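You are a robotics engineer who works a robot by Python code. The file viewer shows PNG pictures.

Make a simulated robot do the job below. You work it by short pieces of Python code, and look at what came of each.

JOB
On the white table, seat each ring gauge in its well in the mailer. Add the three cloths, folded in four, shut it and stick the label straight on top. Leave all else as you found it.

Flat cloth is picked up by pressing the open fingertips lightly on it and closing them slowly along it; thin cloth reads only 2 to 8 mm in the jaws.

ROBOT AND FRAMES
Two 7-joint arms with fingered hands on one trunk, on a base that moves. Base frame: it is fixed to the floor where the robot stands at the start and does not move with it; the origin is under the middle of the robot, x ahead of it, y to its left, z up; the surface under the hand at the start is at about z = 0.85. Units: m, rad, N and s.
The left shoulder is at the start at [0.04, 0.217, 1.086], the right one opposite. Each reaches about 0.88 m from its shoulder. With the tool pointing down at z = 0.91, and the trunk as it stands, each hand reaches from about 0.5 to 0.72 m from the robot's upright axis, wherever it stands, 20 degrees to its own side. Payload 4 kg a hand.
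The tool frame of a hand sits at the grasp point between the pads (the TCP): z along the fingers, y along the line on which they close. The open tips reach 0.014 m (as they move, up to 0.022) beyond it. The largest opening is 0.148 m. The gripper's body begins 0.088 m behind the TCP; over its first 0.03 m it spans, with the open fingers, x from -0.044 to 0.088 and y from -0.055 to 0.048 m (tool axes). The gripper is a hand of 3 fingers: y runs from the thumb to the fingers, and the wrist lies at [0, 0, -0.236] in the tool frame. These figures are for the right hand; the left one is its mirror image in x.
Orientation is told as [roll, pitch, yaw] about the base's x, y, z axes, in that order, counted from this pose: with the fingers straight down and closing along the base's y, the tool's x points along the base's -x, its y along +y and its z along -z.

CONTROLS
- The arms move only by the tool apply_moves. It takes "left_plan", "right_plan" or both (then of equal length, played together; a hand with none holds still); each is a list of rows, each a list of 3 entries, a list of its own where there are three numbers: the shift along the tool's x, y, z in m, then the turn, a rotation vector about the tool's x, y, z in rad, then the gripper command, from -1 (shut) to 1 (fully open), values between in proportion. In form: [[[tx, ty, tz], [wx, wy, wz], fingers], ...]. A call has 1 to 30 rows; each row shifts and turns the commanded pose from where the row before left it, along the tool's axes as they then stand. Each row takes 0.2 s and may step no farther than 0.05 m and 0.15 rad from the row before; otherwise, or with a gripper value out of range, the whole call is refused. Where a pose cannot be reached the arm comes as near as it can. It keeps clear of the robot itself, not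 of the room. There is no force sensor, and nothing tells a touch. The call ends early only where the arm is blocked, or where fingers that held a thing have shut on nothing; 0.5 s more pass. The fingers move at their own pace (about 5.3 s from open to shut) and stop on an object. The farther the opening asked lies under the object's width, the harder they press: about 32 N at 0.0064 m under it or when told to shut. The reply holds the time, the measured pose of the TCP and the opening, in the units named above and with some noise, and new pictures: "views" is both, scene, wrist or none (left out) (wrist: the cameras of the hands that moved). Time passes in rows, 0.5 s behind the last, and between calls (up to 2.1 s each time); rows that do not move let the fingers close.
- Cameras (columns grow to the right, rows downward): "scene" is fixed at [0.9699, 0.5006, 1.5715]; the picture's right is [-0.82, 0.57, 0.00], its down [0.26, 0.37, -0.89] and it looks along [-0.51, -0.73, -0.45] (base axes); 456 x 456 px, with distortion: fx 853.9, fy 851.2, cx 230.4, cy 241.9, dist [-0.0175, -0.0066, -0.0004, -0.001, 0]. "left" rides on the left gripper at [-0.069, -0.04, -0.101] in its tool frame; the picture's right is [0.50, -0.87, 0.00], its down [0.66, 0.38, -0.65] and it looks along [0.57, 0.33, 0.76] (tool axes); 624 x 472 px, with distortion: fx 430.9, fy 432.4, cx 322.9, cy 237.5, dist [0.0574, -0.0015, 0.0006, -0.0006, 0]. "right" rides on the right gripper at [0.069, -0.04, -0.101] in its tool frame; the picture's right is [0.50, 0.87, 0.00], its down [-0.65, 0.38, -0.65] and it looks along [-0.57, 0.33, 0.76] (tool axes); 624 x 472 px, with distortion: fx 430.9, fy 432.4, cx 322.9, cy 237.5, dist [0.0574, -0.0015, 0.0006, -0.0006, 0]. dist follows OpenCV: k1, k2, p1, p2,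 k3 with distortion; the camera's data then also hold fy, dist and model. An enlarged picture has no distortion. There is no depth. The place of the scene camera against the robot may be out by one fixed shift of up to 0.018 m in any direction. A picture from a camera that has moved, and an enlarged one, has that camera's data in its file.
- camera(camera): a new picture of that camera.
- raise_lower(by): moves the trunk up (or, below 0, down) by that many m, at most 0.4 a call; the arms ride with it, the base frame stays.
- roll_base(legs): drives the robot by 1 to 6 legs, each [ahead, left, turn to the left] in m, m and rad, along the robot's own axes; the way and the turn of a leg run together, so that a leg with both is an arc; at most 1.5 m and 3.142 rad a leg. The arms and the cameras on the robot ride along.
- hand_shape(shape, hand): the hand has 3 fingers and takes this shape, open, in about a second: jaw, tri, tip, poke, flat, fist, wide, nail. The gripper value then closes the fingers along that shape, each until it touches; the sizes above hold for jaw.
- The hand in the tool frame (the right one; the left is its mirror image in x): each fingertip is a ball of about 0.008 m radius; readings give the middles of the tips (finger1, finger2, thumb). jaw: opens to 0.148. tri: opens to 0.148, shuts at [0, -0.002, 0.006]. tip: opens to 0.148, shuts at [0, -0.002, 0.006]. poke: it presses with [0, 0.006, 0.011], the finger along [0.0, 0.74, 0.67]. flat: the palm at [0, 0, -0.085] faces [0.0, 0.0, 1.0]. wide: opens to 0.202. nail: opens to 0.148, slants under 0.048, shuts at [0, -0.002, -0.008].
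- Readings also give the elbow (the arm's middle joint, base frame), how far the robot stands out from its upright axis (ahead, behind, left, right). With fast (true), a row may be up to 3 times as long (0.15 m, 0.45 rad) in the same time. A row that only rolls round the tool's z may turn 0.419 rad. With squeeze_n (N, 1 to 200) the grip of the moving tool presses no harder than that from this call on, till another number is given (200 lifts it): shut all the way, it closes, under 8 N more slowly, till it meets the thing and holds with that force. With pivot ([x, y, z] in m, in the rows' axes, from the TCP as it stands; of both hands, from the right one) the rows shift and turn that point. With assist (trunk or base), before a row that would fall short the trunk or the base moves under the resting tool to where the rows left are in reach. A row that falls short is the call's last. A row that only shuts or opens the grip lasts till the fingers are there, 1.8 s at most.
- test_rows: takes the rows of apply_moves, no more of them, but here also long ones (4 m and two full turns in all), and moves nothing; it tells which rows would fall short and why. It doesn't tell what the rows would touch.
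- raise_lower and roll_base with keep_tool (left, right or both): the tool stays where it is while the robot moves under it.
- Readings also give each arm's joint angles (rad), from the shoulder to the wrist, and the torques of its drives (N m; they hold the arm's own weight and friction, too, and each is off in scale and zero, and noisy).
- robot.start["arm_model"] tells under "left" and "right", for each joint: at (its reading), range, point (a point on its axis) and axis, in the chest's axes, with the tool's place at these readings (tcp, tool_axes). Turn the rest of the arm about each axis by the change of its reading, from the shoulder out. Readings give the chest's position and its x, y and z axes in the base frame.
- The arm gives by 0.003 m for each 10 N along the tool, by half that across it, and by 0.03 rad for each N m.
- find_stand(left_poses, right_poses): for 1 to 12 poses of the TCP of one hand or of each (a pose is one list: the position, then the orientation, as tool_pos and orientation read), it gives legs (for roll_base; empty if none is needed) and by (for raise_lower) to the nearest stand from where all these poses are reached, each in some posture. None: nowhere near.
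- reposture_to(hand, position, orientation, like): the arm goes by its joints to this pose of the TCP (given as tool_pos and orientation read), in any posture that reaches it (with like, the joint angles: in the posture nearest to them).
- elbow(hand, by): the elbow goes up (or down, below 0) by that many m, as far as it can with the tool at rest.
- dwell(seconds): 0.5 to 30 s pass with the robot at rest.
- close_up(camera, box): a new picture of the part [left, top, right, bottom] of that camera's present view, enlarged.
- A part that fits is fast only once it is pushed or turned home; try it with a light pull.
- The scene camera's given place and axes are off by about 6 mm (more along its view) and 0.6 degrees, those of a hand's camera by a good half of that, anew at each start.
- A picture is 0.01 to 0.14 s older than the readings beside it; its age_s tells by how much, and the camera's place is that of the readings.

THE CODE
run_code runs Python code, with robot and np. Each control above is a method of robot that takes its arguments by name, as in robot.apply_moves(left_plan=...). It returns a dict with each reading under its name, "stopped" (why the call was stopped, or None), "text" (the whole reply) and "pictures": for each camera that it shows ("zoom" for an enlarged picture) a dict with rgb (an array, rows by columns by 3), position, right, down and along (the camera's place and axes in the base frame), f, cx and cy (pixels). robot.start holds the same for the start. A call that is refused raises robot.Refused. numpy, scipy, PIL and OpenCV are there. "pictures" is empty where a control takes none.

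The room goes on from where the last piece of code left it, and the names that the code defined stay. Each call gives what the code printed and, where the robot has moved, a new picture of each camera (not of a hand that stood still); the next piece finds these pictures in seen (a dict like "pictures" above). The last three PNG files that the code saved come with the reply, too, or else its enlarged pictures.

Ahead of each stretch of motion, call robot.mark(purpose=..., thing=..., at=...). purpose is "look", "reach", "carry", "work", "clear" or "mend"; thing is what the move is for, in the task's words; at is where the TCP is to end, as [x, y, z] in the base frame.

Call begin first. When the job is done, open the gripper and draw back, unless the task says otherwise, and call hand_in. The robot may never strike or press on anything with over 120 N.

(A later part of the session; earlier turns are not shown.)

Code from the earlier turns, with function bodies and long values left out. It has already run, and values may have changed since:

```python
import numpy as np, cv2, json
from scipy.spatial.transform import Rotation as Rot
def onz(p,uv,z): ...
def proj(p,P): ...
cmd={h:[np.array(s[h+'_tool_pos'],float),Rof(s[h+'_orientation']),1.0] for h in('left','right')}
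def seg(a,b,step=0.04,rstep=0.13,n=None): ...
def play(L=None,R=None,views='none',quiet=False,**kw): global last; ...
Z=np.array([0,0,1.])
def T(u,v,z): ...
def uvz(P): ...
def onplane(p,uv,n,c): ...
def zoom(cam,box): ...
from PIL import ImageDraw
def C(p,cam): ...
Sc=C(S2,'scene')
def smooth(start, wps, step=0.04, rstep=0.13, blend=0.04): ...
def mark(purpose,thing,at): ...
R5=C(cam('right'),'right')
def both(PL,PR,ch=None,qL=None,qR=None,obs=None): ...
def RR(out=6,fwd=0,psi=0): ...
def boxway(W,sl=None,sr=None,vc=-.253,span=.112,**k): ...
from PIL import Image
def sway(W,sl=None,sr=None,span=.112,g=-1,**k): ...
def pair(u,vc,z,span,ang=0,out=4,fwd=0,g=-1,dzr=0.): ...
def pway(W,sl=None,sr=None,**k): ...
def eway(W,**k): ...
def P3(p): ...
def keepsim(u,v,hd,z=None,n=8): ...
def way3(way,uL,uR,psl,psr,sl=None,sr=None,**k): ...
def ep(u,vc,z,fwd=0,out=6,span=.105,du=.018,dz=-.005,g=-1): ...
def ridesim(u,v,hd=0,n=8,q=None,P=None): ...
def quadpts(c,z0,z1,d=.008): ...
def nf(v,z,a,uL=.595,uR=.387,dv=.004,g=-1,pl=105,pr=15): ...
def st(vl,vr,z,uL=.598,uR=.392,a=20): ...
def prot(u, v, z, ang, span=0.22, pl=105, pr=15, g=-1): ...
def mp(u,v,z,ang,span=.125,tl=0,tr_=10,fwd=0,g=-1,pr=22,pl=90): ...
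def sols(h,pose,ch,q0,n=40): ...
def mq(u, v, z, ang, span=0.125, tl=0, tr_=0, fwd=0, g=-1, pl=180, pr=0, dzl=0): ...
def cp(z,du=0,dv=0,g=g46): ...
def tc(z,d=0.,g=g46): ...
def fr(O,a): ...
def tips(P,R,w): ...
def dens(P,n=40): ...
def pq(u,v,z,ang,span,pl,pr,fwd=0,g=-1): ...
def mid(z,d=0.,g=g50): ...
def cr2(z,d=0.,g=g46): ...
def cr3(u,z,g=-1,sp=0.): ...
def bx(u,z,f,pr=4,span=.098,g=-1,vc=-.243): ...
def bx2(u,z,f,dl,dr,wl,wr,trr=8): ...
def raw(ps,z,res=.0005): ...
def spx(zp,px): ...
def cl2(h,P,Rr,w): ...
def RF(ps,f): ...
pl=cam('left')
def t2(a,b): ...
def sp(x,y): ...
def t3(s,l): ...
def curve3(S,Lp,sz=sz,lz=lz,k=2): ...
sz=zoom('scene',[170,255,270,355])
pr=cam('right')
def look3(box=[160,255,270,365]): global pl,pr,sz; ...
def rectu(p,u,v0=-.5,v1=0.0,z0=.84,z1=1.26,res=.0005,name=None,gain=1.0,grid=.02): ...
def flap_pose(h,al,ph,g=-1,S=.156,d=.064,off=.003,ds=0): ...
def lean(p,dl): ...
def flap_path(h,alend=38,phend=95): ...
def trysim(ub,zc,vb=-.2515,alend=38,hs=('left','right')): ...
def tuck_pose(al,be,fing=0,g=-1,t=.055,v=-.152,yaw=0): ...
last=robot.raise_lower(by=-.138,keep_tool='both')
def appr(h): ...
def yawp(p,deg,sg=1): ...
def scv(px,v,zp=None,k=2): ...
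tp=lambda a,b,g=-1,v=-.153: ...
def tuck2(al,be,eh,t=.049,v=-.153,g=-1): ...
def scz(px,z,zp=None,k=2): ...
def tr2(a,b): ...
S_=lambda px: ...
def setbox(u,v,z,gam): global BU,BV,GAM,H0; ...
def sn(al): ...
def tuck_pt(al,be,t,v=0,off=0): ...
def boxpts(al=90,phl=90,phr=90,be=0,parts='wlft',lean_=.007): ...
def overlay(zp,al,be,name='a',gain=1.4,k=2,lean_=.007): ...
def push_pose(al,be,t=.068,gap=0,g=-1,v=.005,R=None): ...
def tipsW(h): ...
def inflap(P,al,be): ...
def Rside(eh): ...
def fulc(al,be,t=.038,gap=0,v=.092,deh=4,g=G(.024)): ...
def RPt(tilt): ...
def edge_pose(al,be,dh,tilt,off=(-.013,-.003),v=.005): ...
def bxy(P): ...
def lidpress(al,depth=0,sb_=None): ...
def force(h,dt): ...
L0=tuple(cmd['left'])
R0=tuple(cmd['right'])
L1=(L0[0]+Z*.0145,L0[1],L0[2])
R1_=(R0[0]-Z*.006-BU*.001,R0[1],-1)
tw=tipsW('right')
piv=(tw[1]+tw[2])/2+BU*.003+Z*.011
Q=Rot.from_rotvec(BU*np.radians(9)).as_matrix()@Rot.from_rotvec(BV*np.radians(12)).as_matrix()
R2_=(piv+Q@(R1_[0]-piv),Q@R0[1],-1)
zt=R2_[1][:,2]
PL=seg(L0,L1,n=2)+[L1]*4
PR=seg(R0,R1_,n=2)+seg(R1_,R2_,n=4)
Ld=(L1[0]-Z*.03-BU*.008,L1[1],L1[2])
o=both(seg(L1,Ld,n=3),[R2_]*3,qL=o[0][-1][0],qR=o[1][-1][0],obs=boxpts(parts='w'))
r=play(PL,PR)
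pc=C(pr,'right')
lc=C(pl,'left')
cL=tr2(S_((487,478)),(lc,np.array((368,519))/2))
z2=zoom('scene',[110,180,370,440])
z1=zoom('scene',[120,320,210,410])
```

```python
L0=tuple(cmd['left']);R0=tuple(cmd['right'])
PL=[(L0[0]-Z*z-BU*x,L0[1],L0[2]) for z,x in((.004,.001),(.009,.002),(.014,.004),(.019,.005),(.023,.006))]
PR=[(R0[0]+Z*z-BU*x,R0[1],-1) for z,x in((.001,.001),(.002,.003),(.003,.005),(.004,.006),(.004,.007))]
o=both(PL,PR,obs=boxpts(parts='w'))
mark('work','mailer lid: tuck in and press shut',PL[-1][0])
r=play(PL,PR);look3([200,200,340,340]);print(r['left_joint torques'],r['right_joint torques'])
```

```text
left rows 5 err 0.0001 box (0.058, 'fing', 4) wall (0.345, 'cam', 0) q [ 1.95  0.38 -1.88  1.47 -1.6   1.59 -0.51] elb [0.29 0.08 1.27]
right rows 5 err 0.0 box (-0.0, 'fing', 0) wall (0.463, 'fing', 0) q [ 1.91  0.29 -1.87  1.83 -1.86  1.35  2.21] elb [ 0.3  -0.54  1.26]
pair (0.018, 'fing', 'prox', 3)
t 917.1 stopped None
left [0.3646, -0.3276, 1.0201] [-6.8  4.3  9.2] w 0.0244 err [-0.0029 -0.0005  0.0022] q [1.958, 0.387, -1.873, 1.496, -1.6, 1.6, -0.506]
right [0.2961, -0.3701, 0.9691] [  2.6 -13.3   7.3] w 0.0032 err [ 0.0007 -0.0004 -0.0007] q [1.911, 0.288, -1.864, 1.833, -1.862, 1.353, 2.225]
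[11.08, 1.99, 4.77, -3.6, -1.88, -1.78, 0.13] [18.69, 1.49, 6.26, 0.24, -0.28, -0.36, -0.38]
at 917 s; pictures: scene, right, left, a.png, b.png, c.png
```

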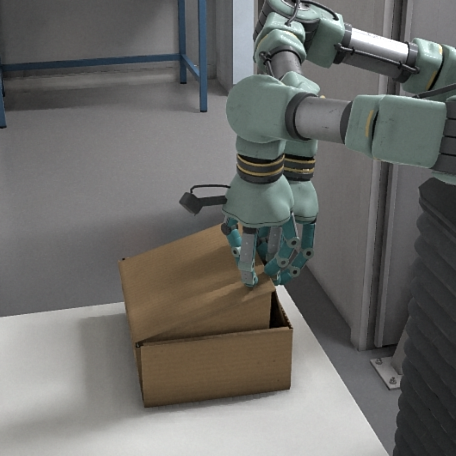

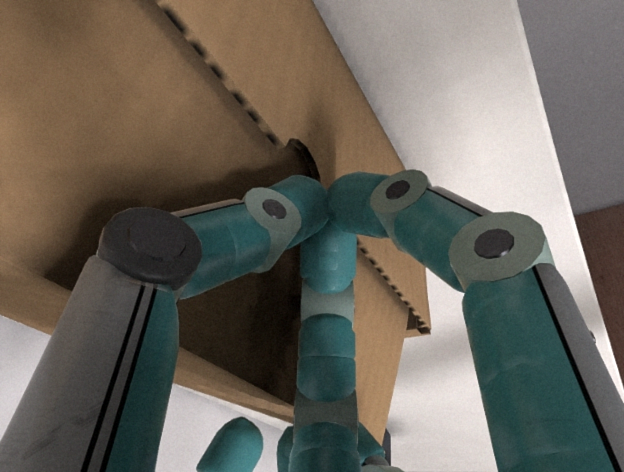

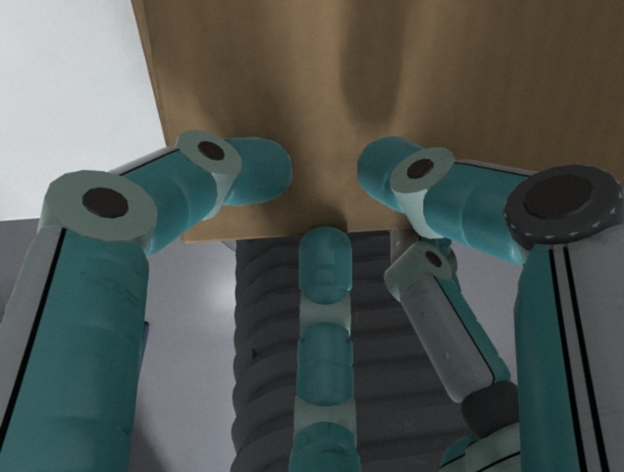

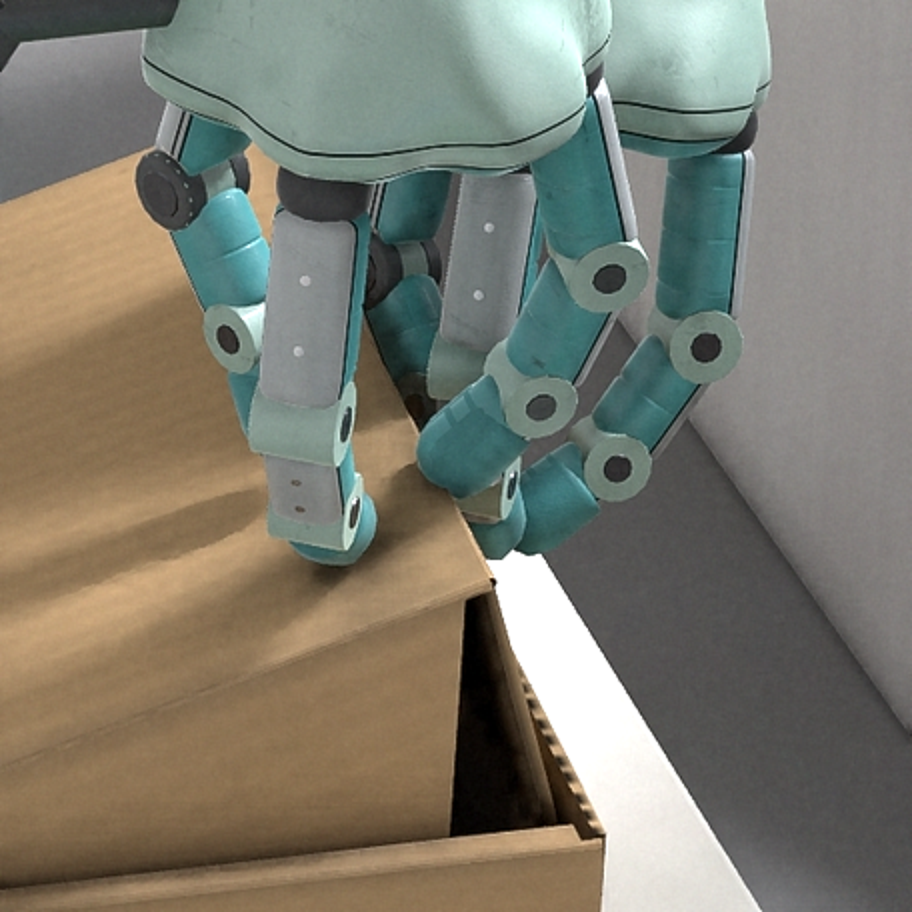

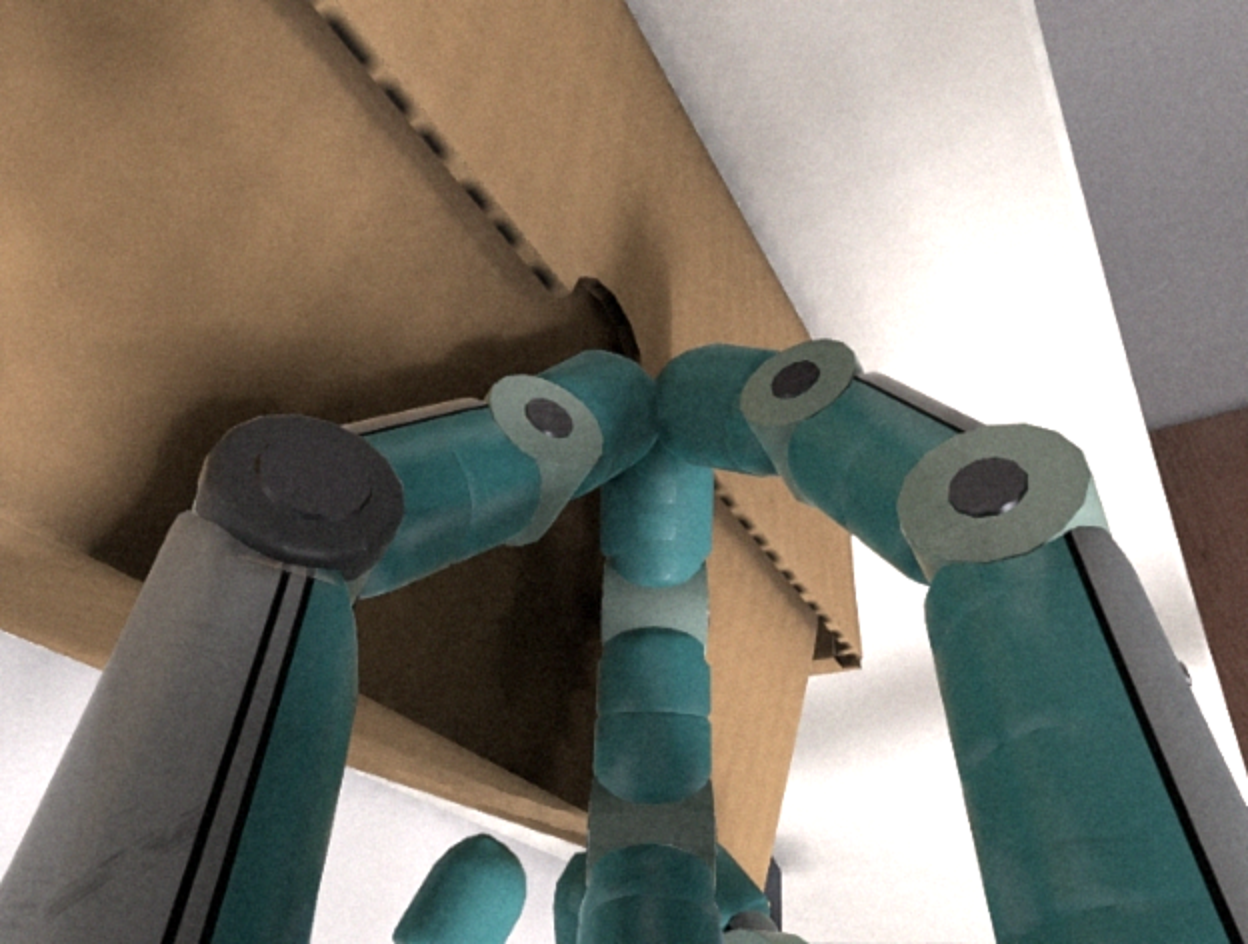

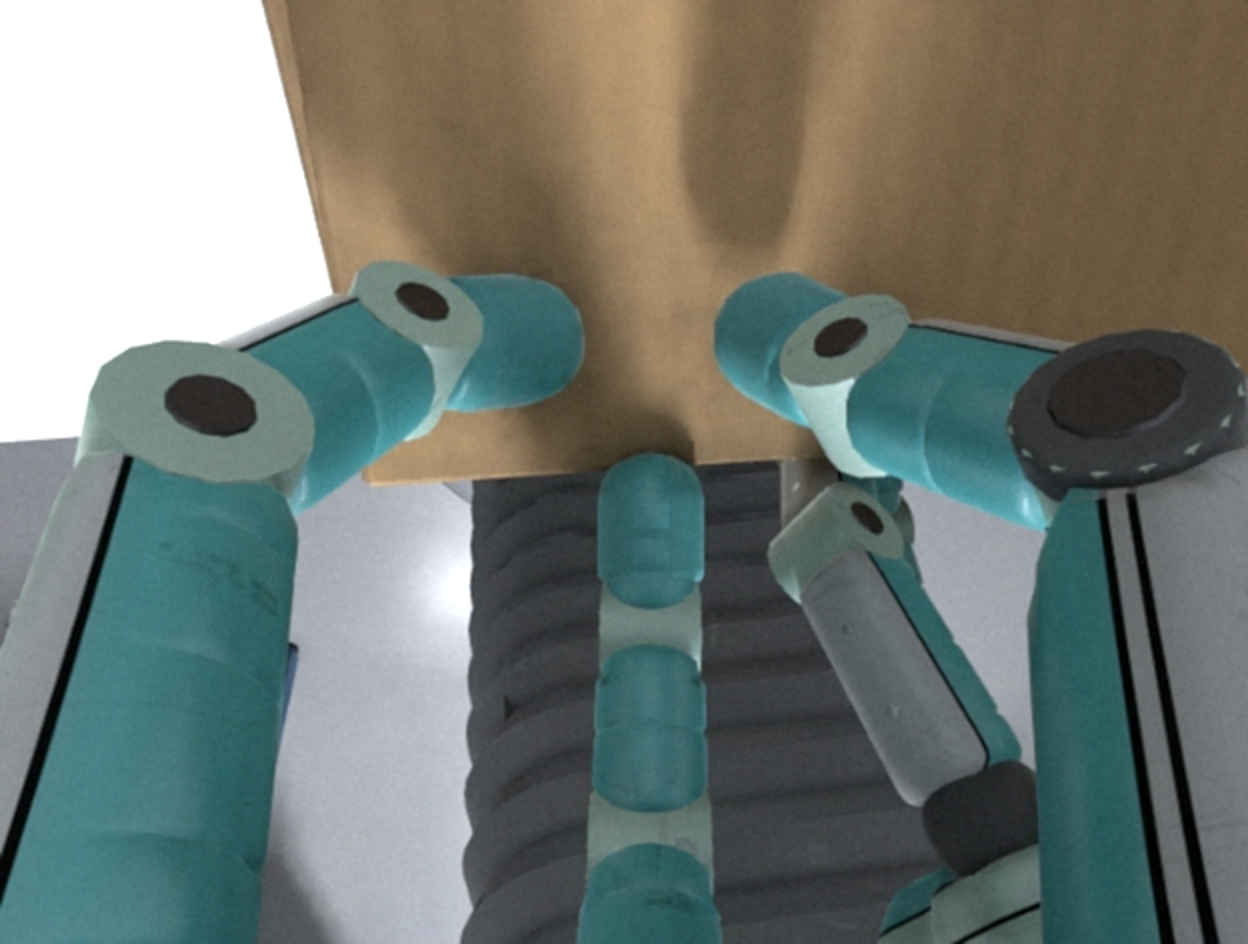

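```python
pc=C(pr,'right');lc=C(pl,'left')
cL=tr2(S_((493,579)),(lc,np.array((364,483))/2));print('crease',cL)
z2=zoom('scene',[100,180,360,440]);Image.fromarray(np.clip(z2['rgb']*1.4,0,255).astype(np.uint8)).resize((912,912)).save('a.png')
for px in((330,20),(550,285),(720,490),(850,658)): print('rim',uvz(onz(pc,np.array(px)/2,.951)))
for px in((628,5),(808,335)): print('foot',uvz(onz(pc,np.array(px)/2,.85)))
print([uvz(p) for p in tipsW('left')],force('left',np.array(last['left_joint torques'])-[11.49,1.92,5.79,-1.5,-.3,-.3,0]))
```

```text
crease (array([ 0.4388, -0.1355,  1.0084]), np.float64(0.0003))
rim [ 0.4098 -0.3089  0.951 ]
rim [ 0.4112 -0.2658  0.951 ]
rim [ 0.4133 -0.2082  0.951 ]
rim [ 0.4184 -0.1283  0.951 ]
foot [ 0.4133 -0.2576  0.85  ]
foot [ 0.4185 -0.1462  0.85  ]
[array([ 0.4646, -0.1656,  1.0113]), array([ 0.4337, -0.1818,  1.014 ]), array([ 0.4651, -0.1989,  1.0166])] (array([ 8.4, -1.5, -3.5]), array([ 0.2, -0.3, -0.3, -0. , -0.1,  0.1,  0.1]))
at 917 s; pictures: a.png
```

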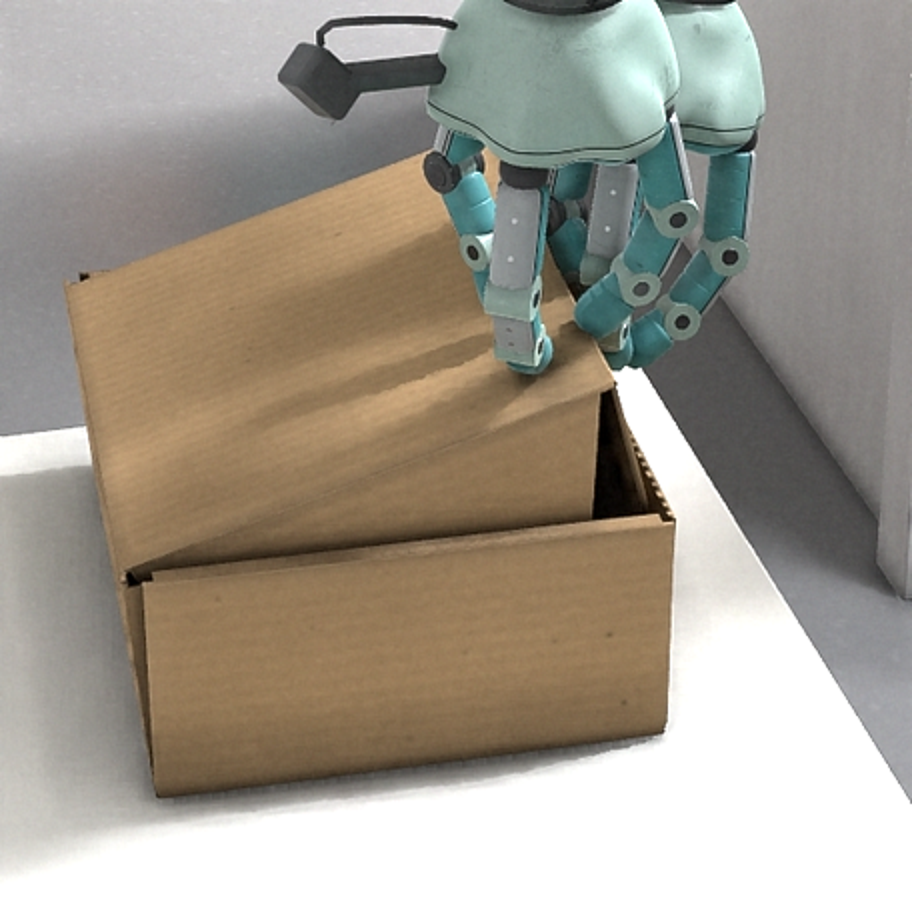

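```python
fBL=scz((158,796),.85,z2);fFL=scz((666,733),.85,z2);print(fBL,fFL)
L0=tuple(cmd['left']);R0=tuple(cmd['right'])
PR=smooth(R0,[(R0[0]-BU*.03+Z*.012-BV*.01,R0[1],-1),(T(.36,-.35,1.05),RF(35,8),-1)],step=.025,blend=.015)
steps=((0,.003),(0,.006),(.002,.009),(.008,.013),(.016,.017),(.025,.0195),(.033,.021),(.039,.0215))
PL=[(L0[0]-Z*z-BU*x,L0[1],L0[2]) for z,x in steps]
print(len(PR));PR+=[PR[-1]]*(len(PL)-len(PR))
o=both(PL,PR,obs=boxpts(parts='w'))
```

```text
[ 0.6227 -0.1316  0.85  ] [ 0.4181 -0.1222  0.85  ]
8
left rows 8 err 0.0001 box (0.013, 'fing', 7) wall (0.353, 'cam', 0) q [ 1.89  0.42 -1.88  1.61 -1.65  1.5  -0.38] elb [0.29 0.09 1.25]
right rows 8 err 0.0 box (0.011, 'fing', 0) wall (0.483, 'fing', 0) q [ 2.16  0.49 -1.9   1.99 -1.71  1.57  1.89] elb [ 0.24 -0.61  1.33]
pair (0.025, 'fing', 'prox', 0)
at 917 s; pictures: none, as the robot has not moved
```

```python
r=play(PL,PR);look3([100,200,340,440]);print(r['left_joint torques'],force('left',np.array(last['left_joint torques'])-[11.49,1.92,5.79,-1.5,-.3,-.3,0]))
```

```text
t 919.5 stopped None
left [0.3486, -0.3202, 0.979] [-6.9  4.   9.4] w 0.0238 err [ 0.001  -0.0014  0.0001] q [1.899, 0.428, -1.878, 1.632, -1.66, 1.504, -0.367]
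right [0.2177, -0.4535, 1.0487] [-4.7 -6.4 14.9] w 0.0014 err [ 0.0015 -0.0003 -0.0013] q [2.169, 0.48, -1.902, 2.005, -1.705, 1.567, 1.913]
[11.14, 0.32, 5.81, -1.5, 0.01, -0.33, 0.11] (array([ 0.2, -2.9, -1.3]), array([ 0.3, -0.4, -0.4, -0.3,  0.1,  0.3,  0.1]))
at 920 s; pictures: scene, right, left, a.png, b.png, c.png
```

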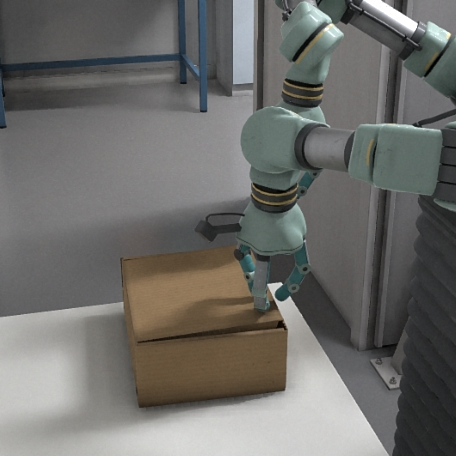

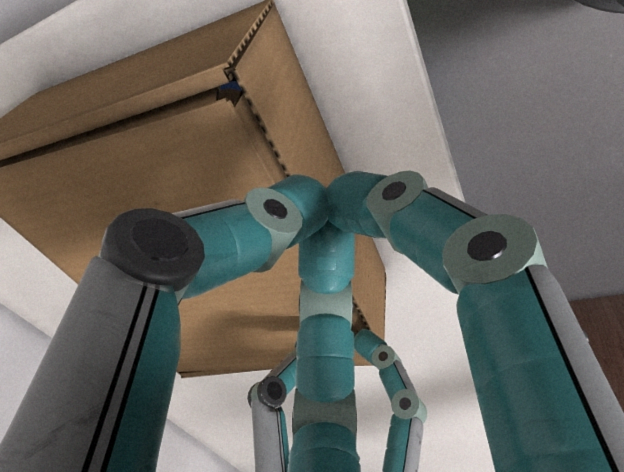

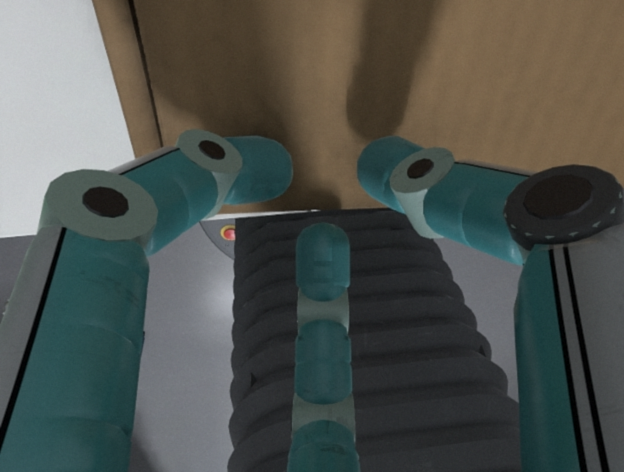

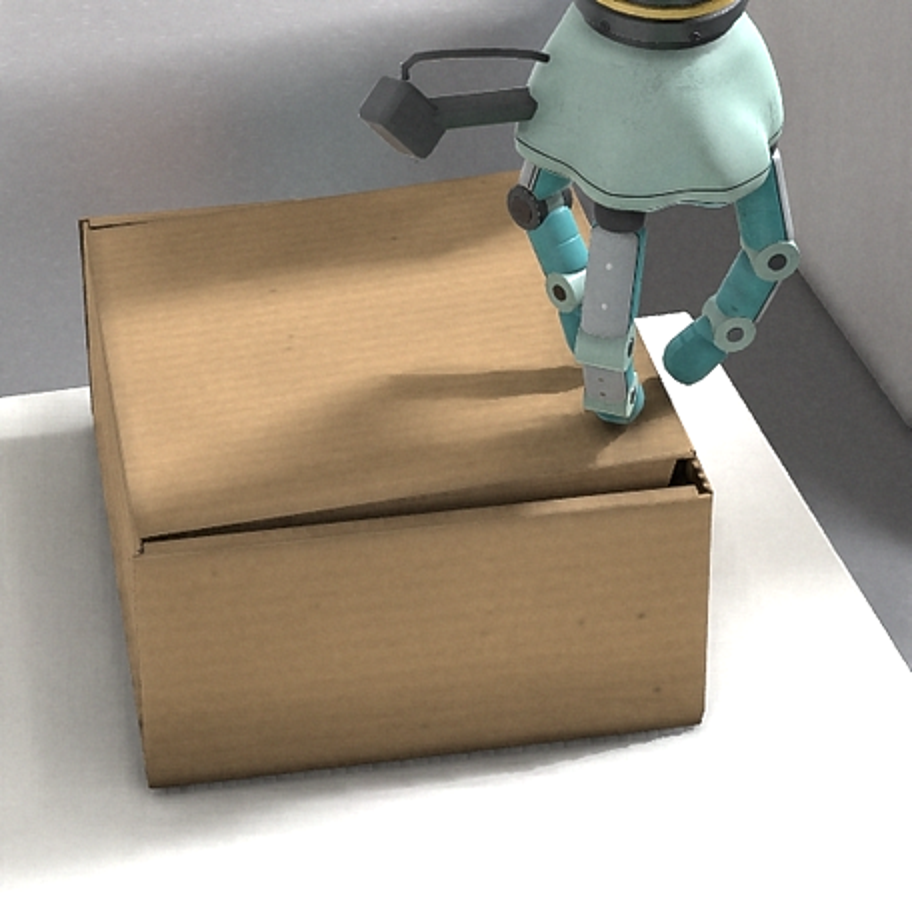

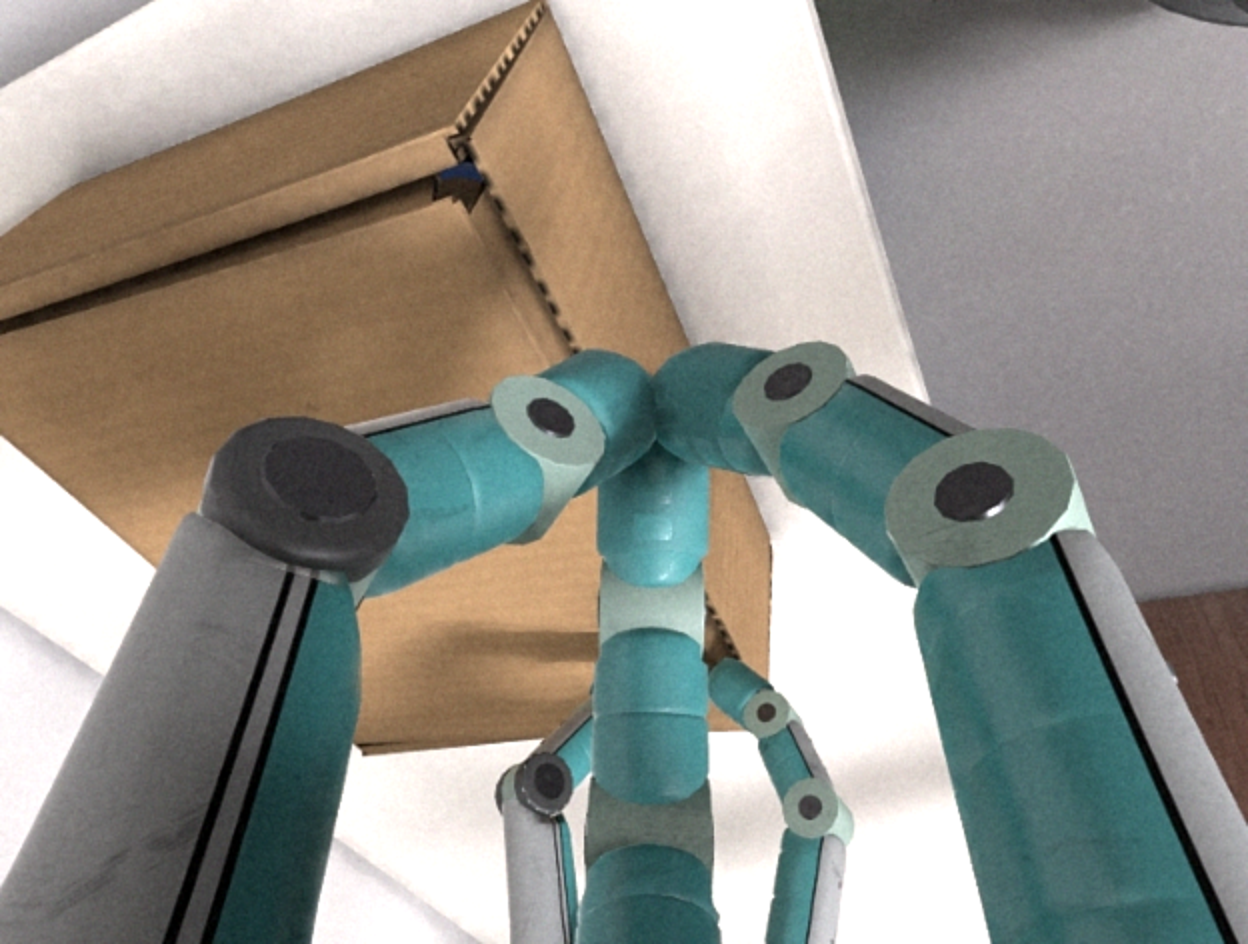

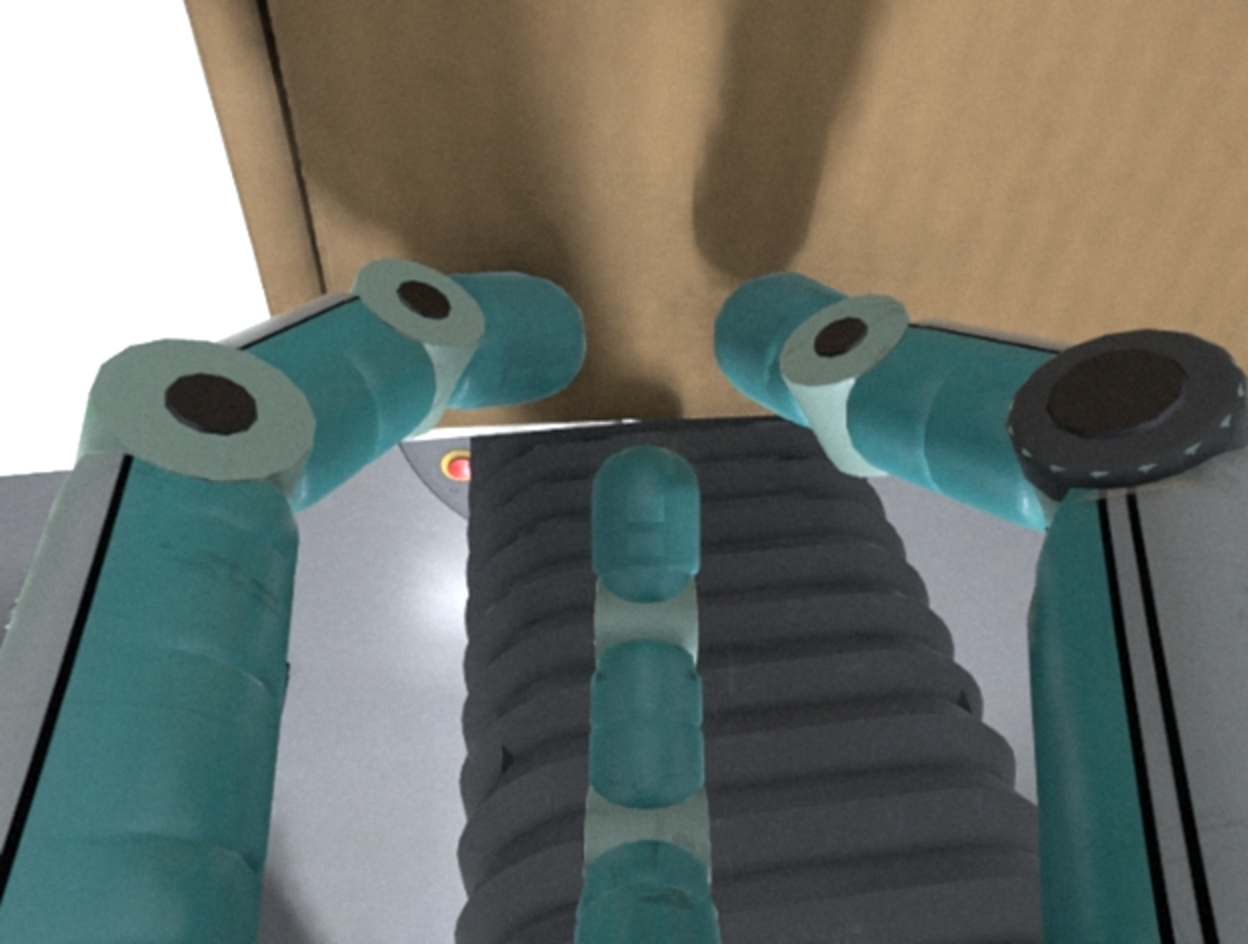

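```python
print(scz((149,786),.85),scz((701,723),.85),[uvz(p) for p in tipsW('left')])
L0=tuple(cmd['left'])
PL=[(L0[0]-Z*z-BU*x,L0[1],L0[2]) for z,x in((.005,.0003),(.010,.0005),(.014,.0005),(.017,.0005))]
r=play(PL,None);look3([100,200,340,440]);print(r['left_joint torques'],force('left',np.array(last['left_joint torques'])-[11.49,1.92,5.79,-1.5,-.3,-.3,0]),[uvz(p) for p in tipsW('left')])
```

```text
[ 0.6304 -0.1338  0.85  ] [ 0.4263 -0.1212  0.85  ] [array([ 0.447 , -0.1642,  0.9703]), array([ 0.4188, -0.1794,  0.974 ]), array([ 0.4476, -0.1975,  0.9756])]
t 921.0 stopped None
left [0.3484, -0.3201, 0.9633] [-7.   3.9  9.4] w 0.0246 err [ 0.0012 -0.0015  0.0014] q [1.871, 0.429, -1.885, 1.642, -1.679, 1.477, -0.347]
[9.63, -0.55, 5.4, -0.99, 0.02, -0.34, 0.09] (array([-0. , -4.6, -4.4]), array([ 0.2, -0.5, -0.3, -0.3, -0.1,  0.5,  0.1])) [array([ 0.4473, -0.1633,  0.9564]), array([ 0.4186, -0.1793,  0.9582]), array([ 0.4474, -0.1974,  0.9599])]
at 921 s; pictures: scene, left, a.png, b.png, c.png
```

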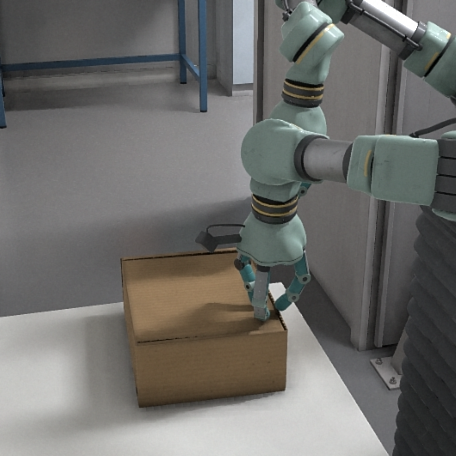

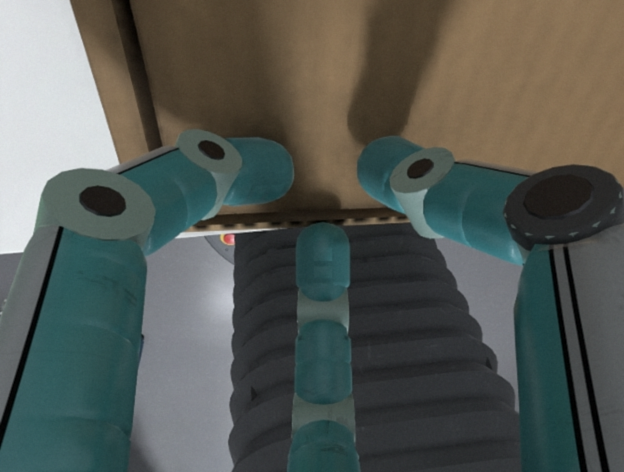

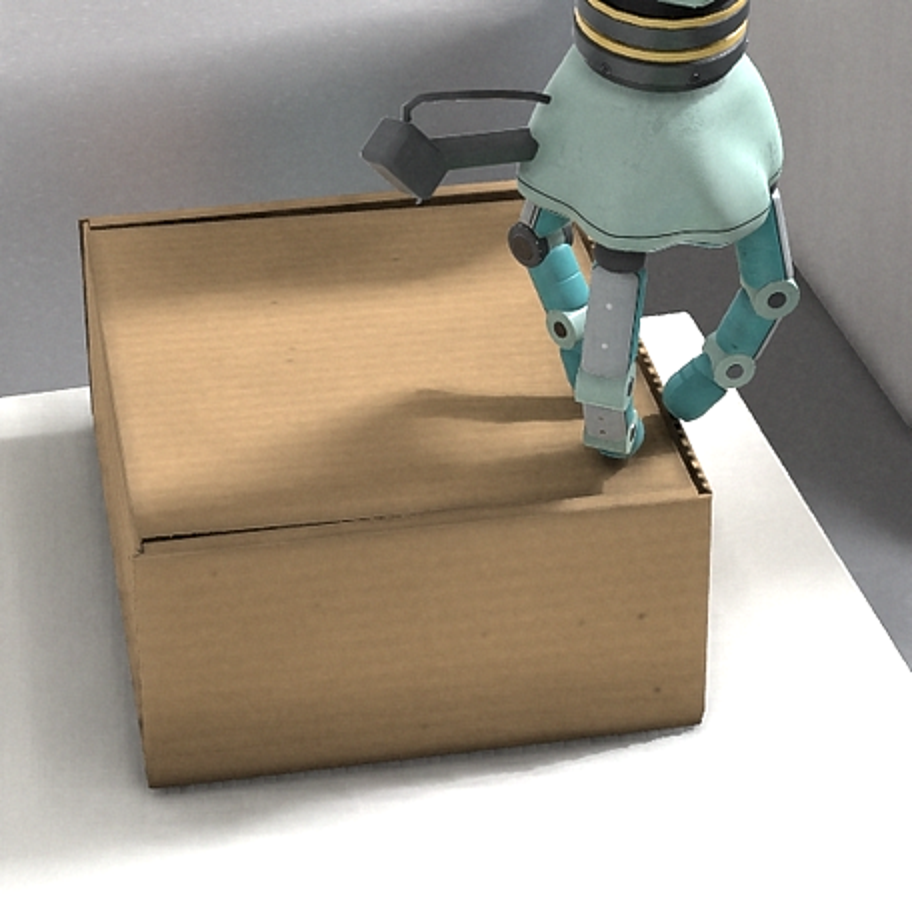

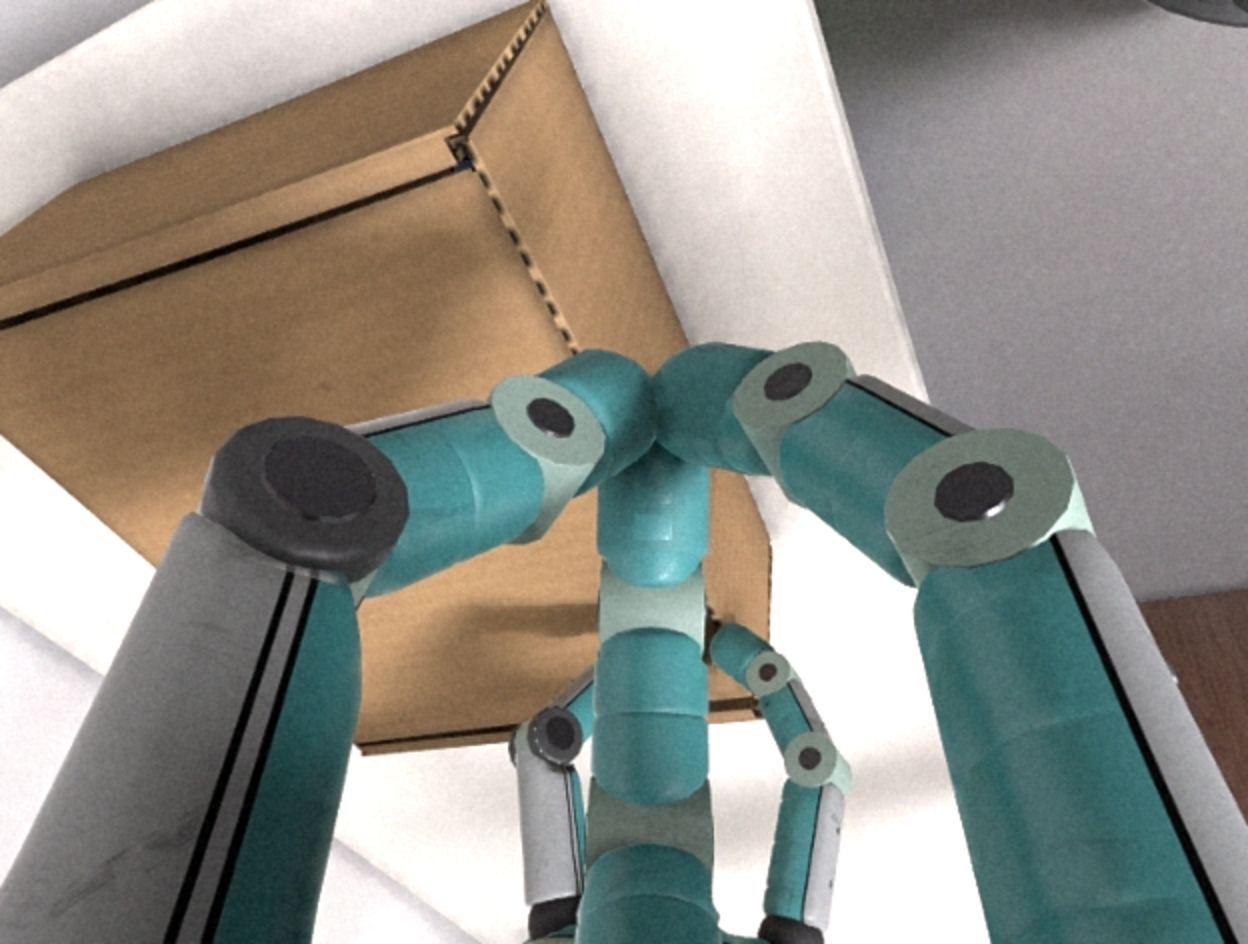

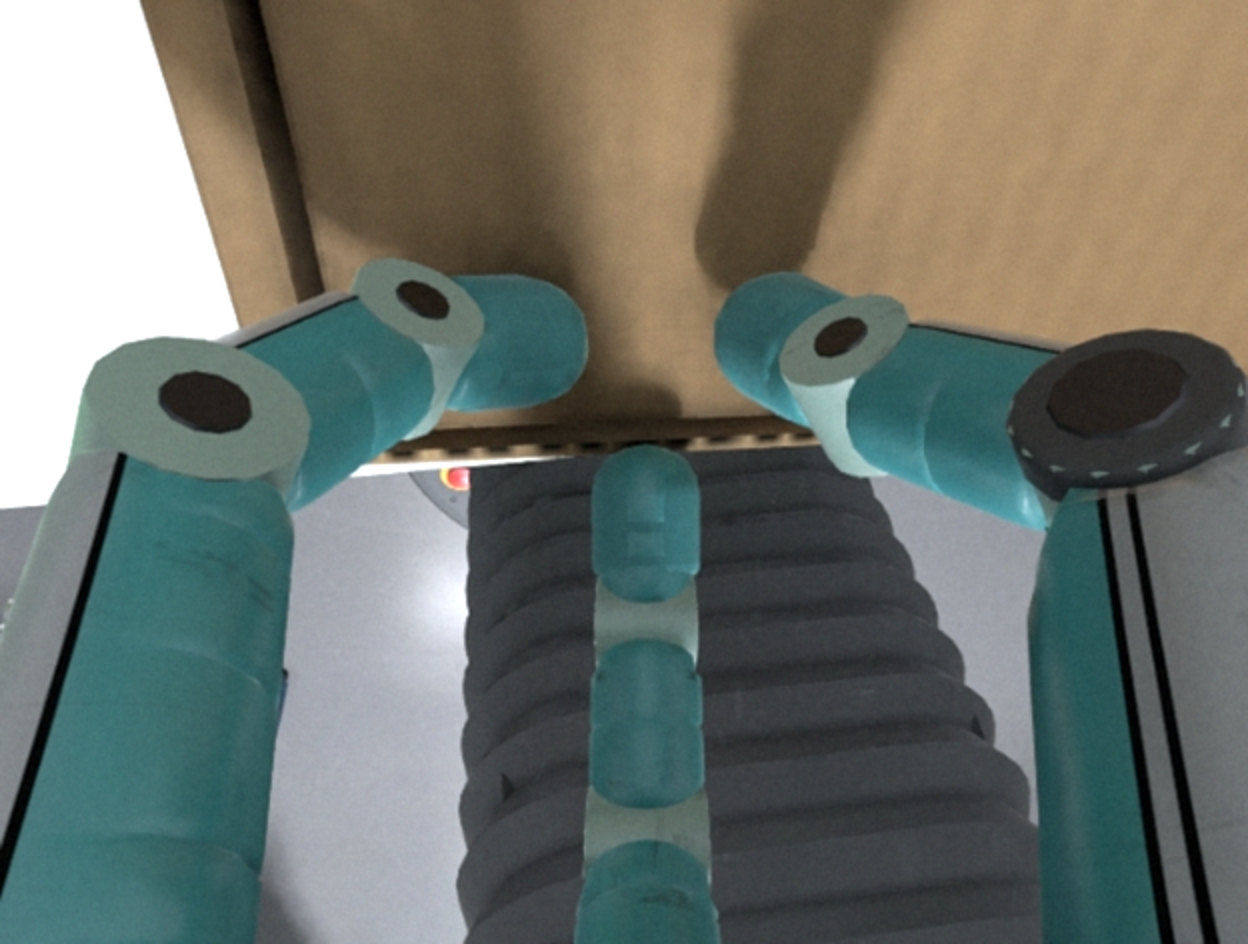

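```python
ims=[]
for k in('R5l','R5p','R5r','Zg','Za','zl2'):
    p=globals()[k];ims.append(Image.fromarray(p['rgb']).resize((624,472)))
W_=Image.new('RGB',(624*3,472*2))
for i,im in enumerate(ims):W_.paste(im,(624*(i%3),472*(i//3)))
W_.save('a.png')
Image.fromarray(R5['rgb']).resize((1248,944)).save('b.png')
for P in(T(.72,.41,.925),T(.67,.425,.925)):print(proj(Sc,P))
```

```text
[123.4424 776.603 ]
[192.3568 779.8921]
at 921 s; pictures: a.png, b.png
```

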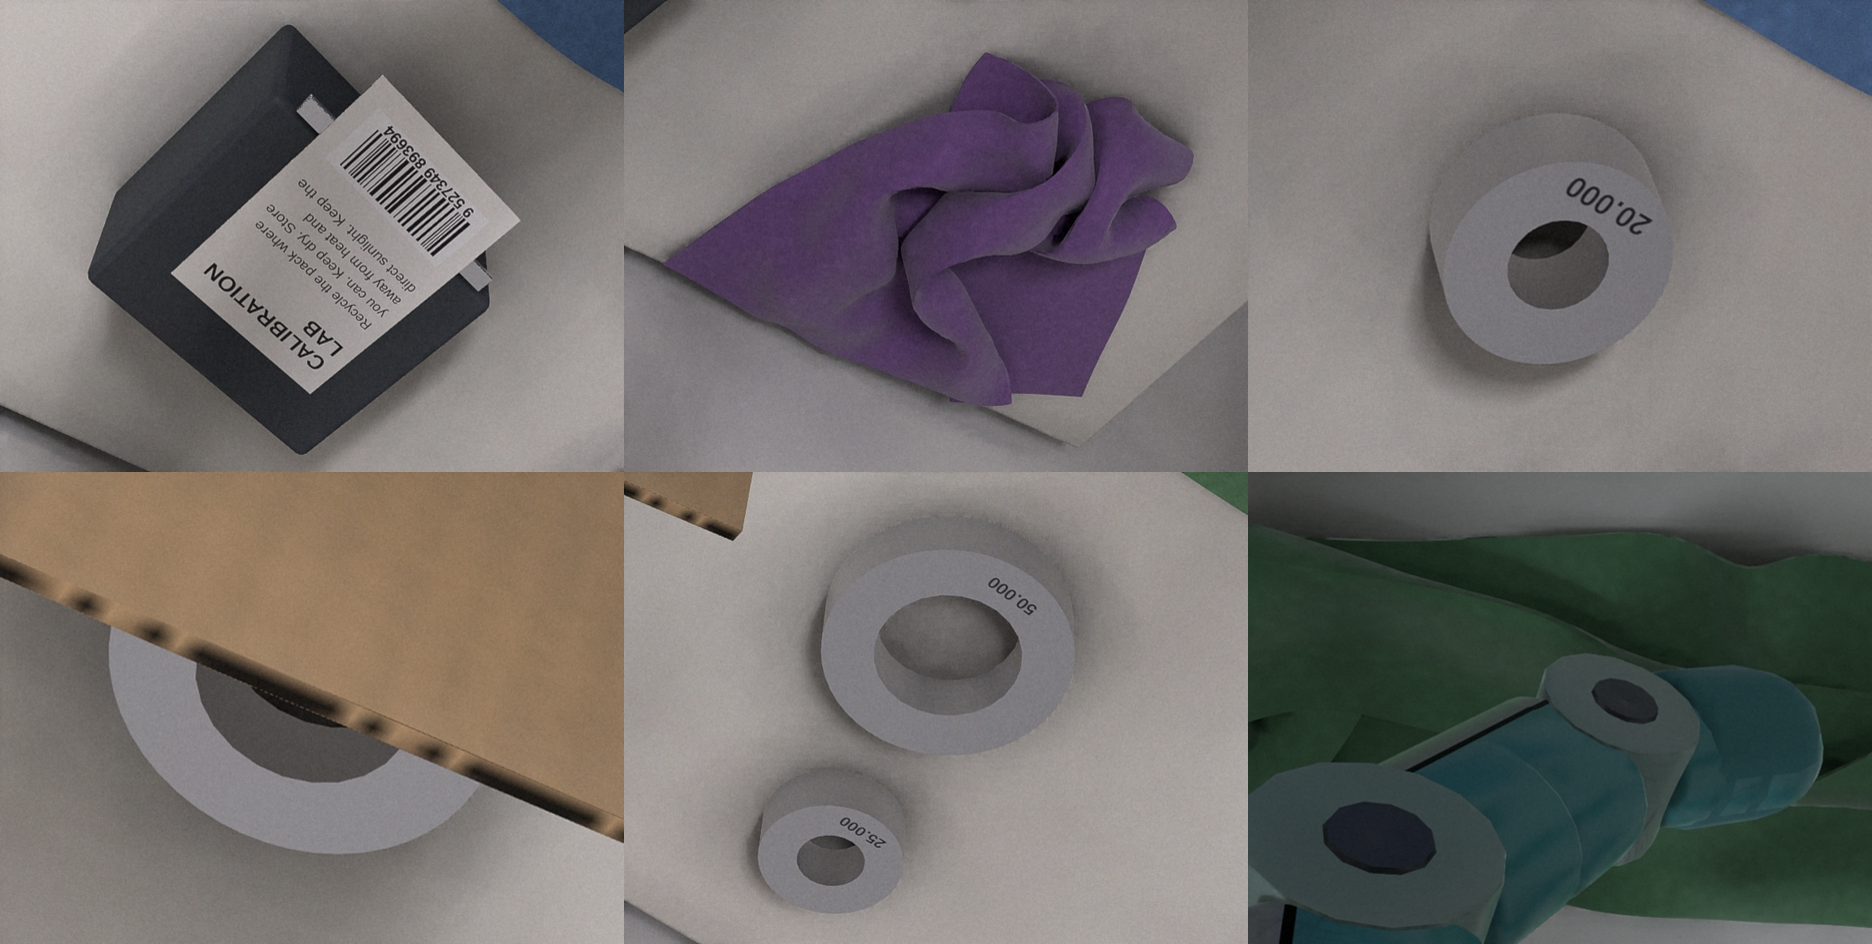

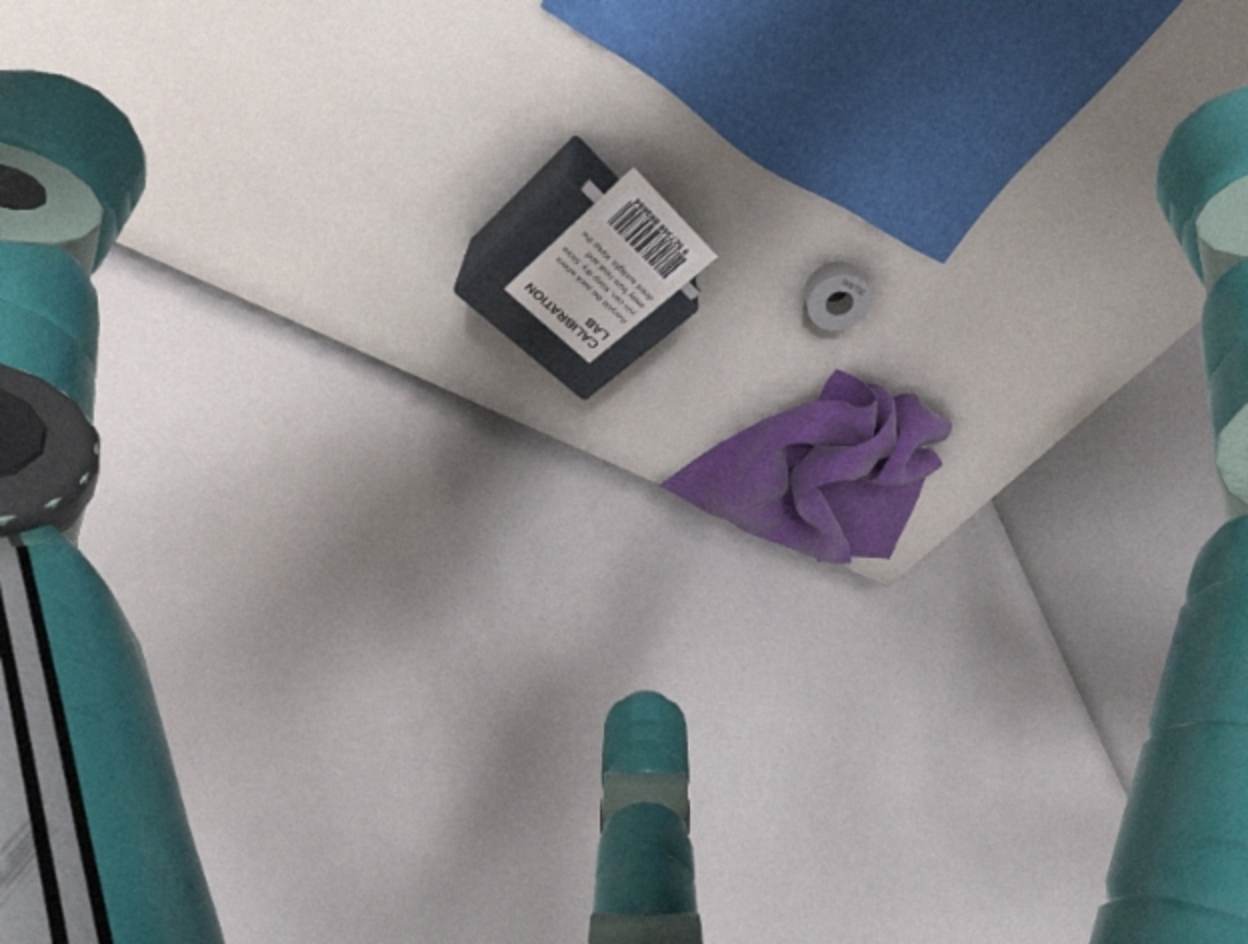

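```python
Pd=T(.72,.40,.91);found=[]
for k,p in list(globals().items()):
    if isinstance(p,dict) and 'rgb' in p and 'position' in p:
        d=Pd-np.array(p['position'])
        if d@np.array(p['along'])>0.05:
            q=np.ravel(proj(p,Pd));h,w=p['rgb'].shape[:2]
            if 0<q[0]<w and 0<q[1]<h and (d@np.array(p['along']))/np.linalg.norm(d)>.6: found.append((k,q,p['f']/(d@np.array(p['along']))))
print([(k,q.round().tolist(),round(s)) for k,q,s in found])
ims=[]
for k,q,s in found:
    p=globals()[k];hw=.11*s;im=Image.fromarray(np.clip(p['rgb']*1.5,0,255).astype(np.uint8)).crop((int(q[0]-hw),int(q[1]-hw),int(q[0]+hw),int(q[1]+hw))).resize((400,400),Image.BICUBIC);ImageDraw.Draw(im).text((3,3),k,fill=(255,0,0));ims.append(im)
W_=Image.new('RGB',(1600,400*((len(ims)+3)//4)))
for i,im in enumerate(ims):W_.paste(im,(400*(i%4),400*(i//4)))
W_.save('a.png')
```

```text
[('R1', [482.0, 423.0], 542), ('R2', [444.0, 297.0], 562), ('Zb', [267.0, 168.0], 1674), ('R1c', [478.0, 423.0], 540), ('R2c', [441.0, 298.0], 560), ('Zbc', [260.0, 172.0], 1668), ('L3', [429.0, 305.0], 575), ('L3z2', [199.0, 159.0], 1662), ('L3c', [430.0, 303.0], 575), ('L3z2c', [203.0, 152.0], 1664), ('R4', [476.0, 230.0], 646), ('R5', [301.0, 125.0], 778), ('R5l', [330.0, 210.0], 2563), ('Lc', [575.0, 342.0], 1503), ('cr_', [67.0, 375.0], 942), ('cam_l', [185.0, 366.0], 1023), ('pc', [372.0, 462.0], 585)]
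at 921 s; pictures: a.png
```

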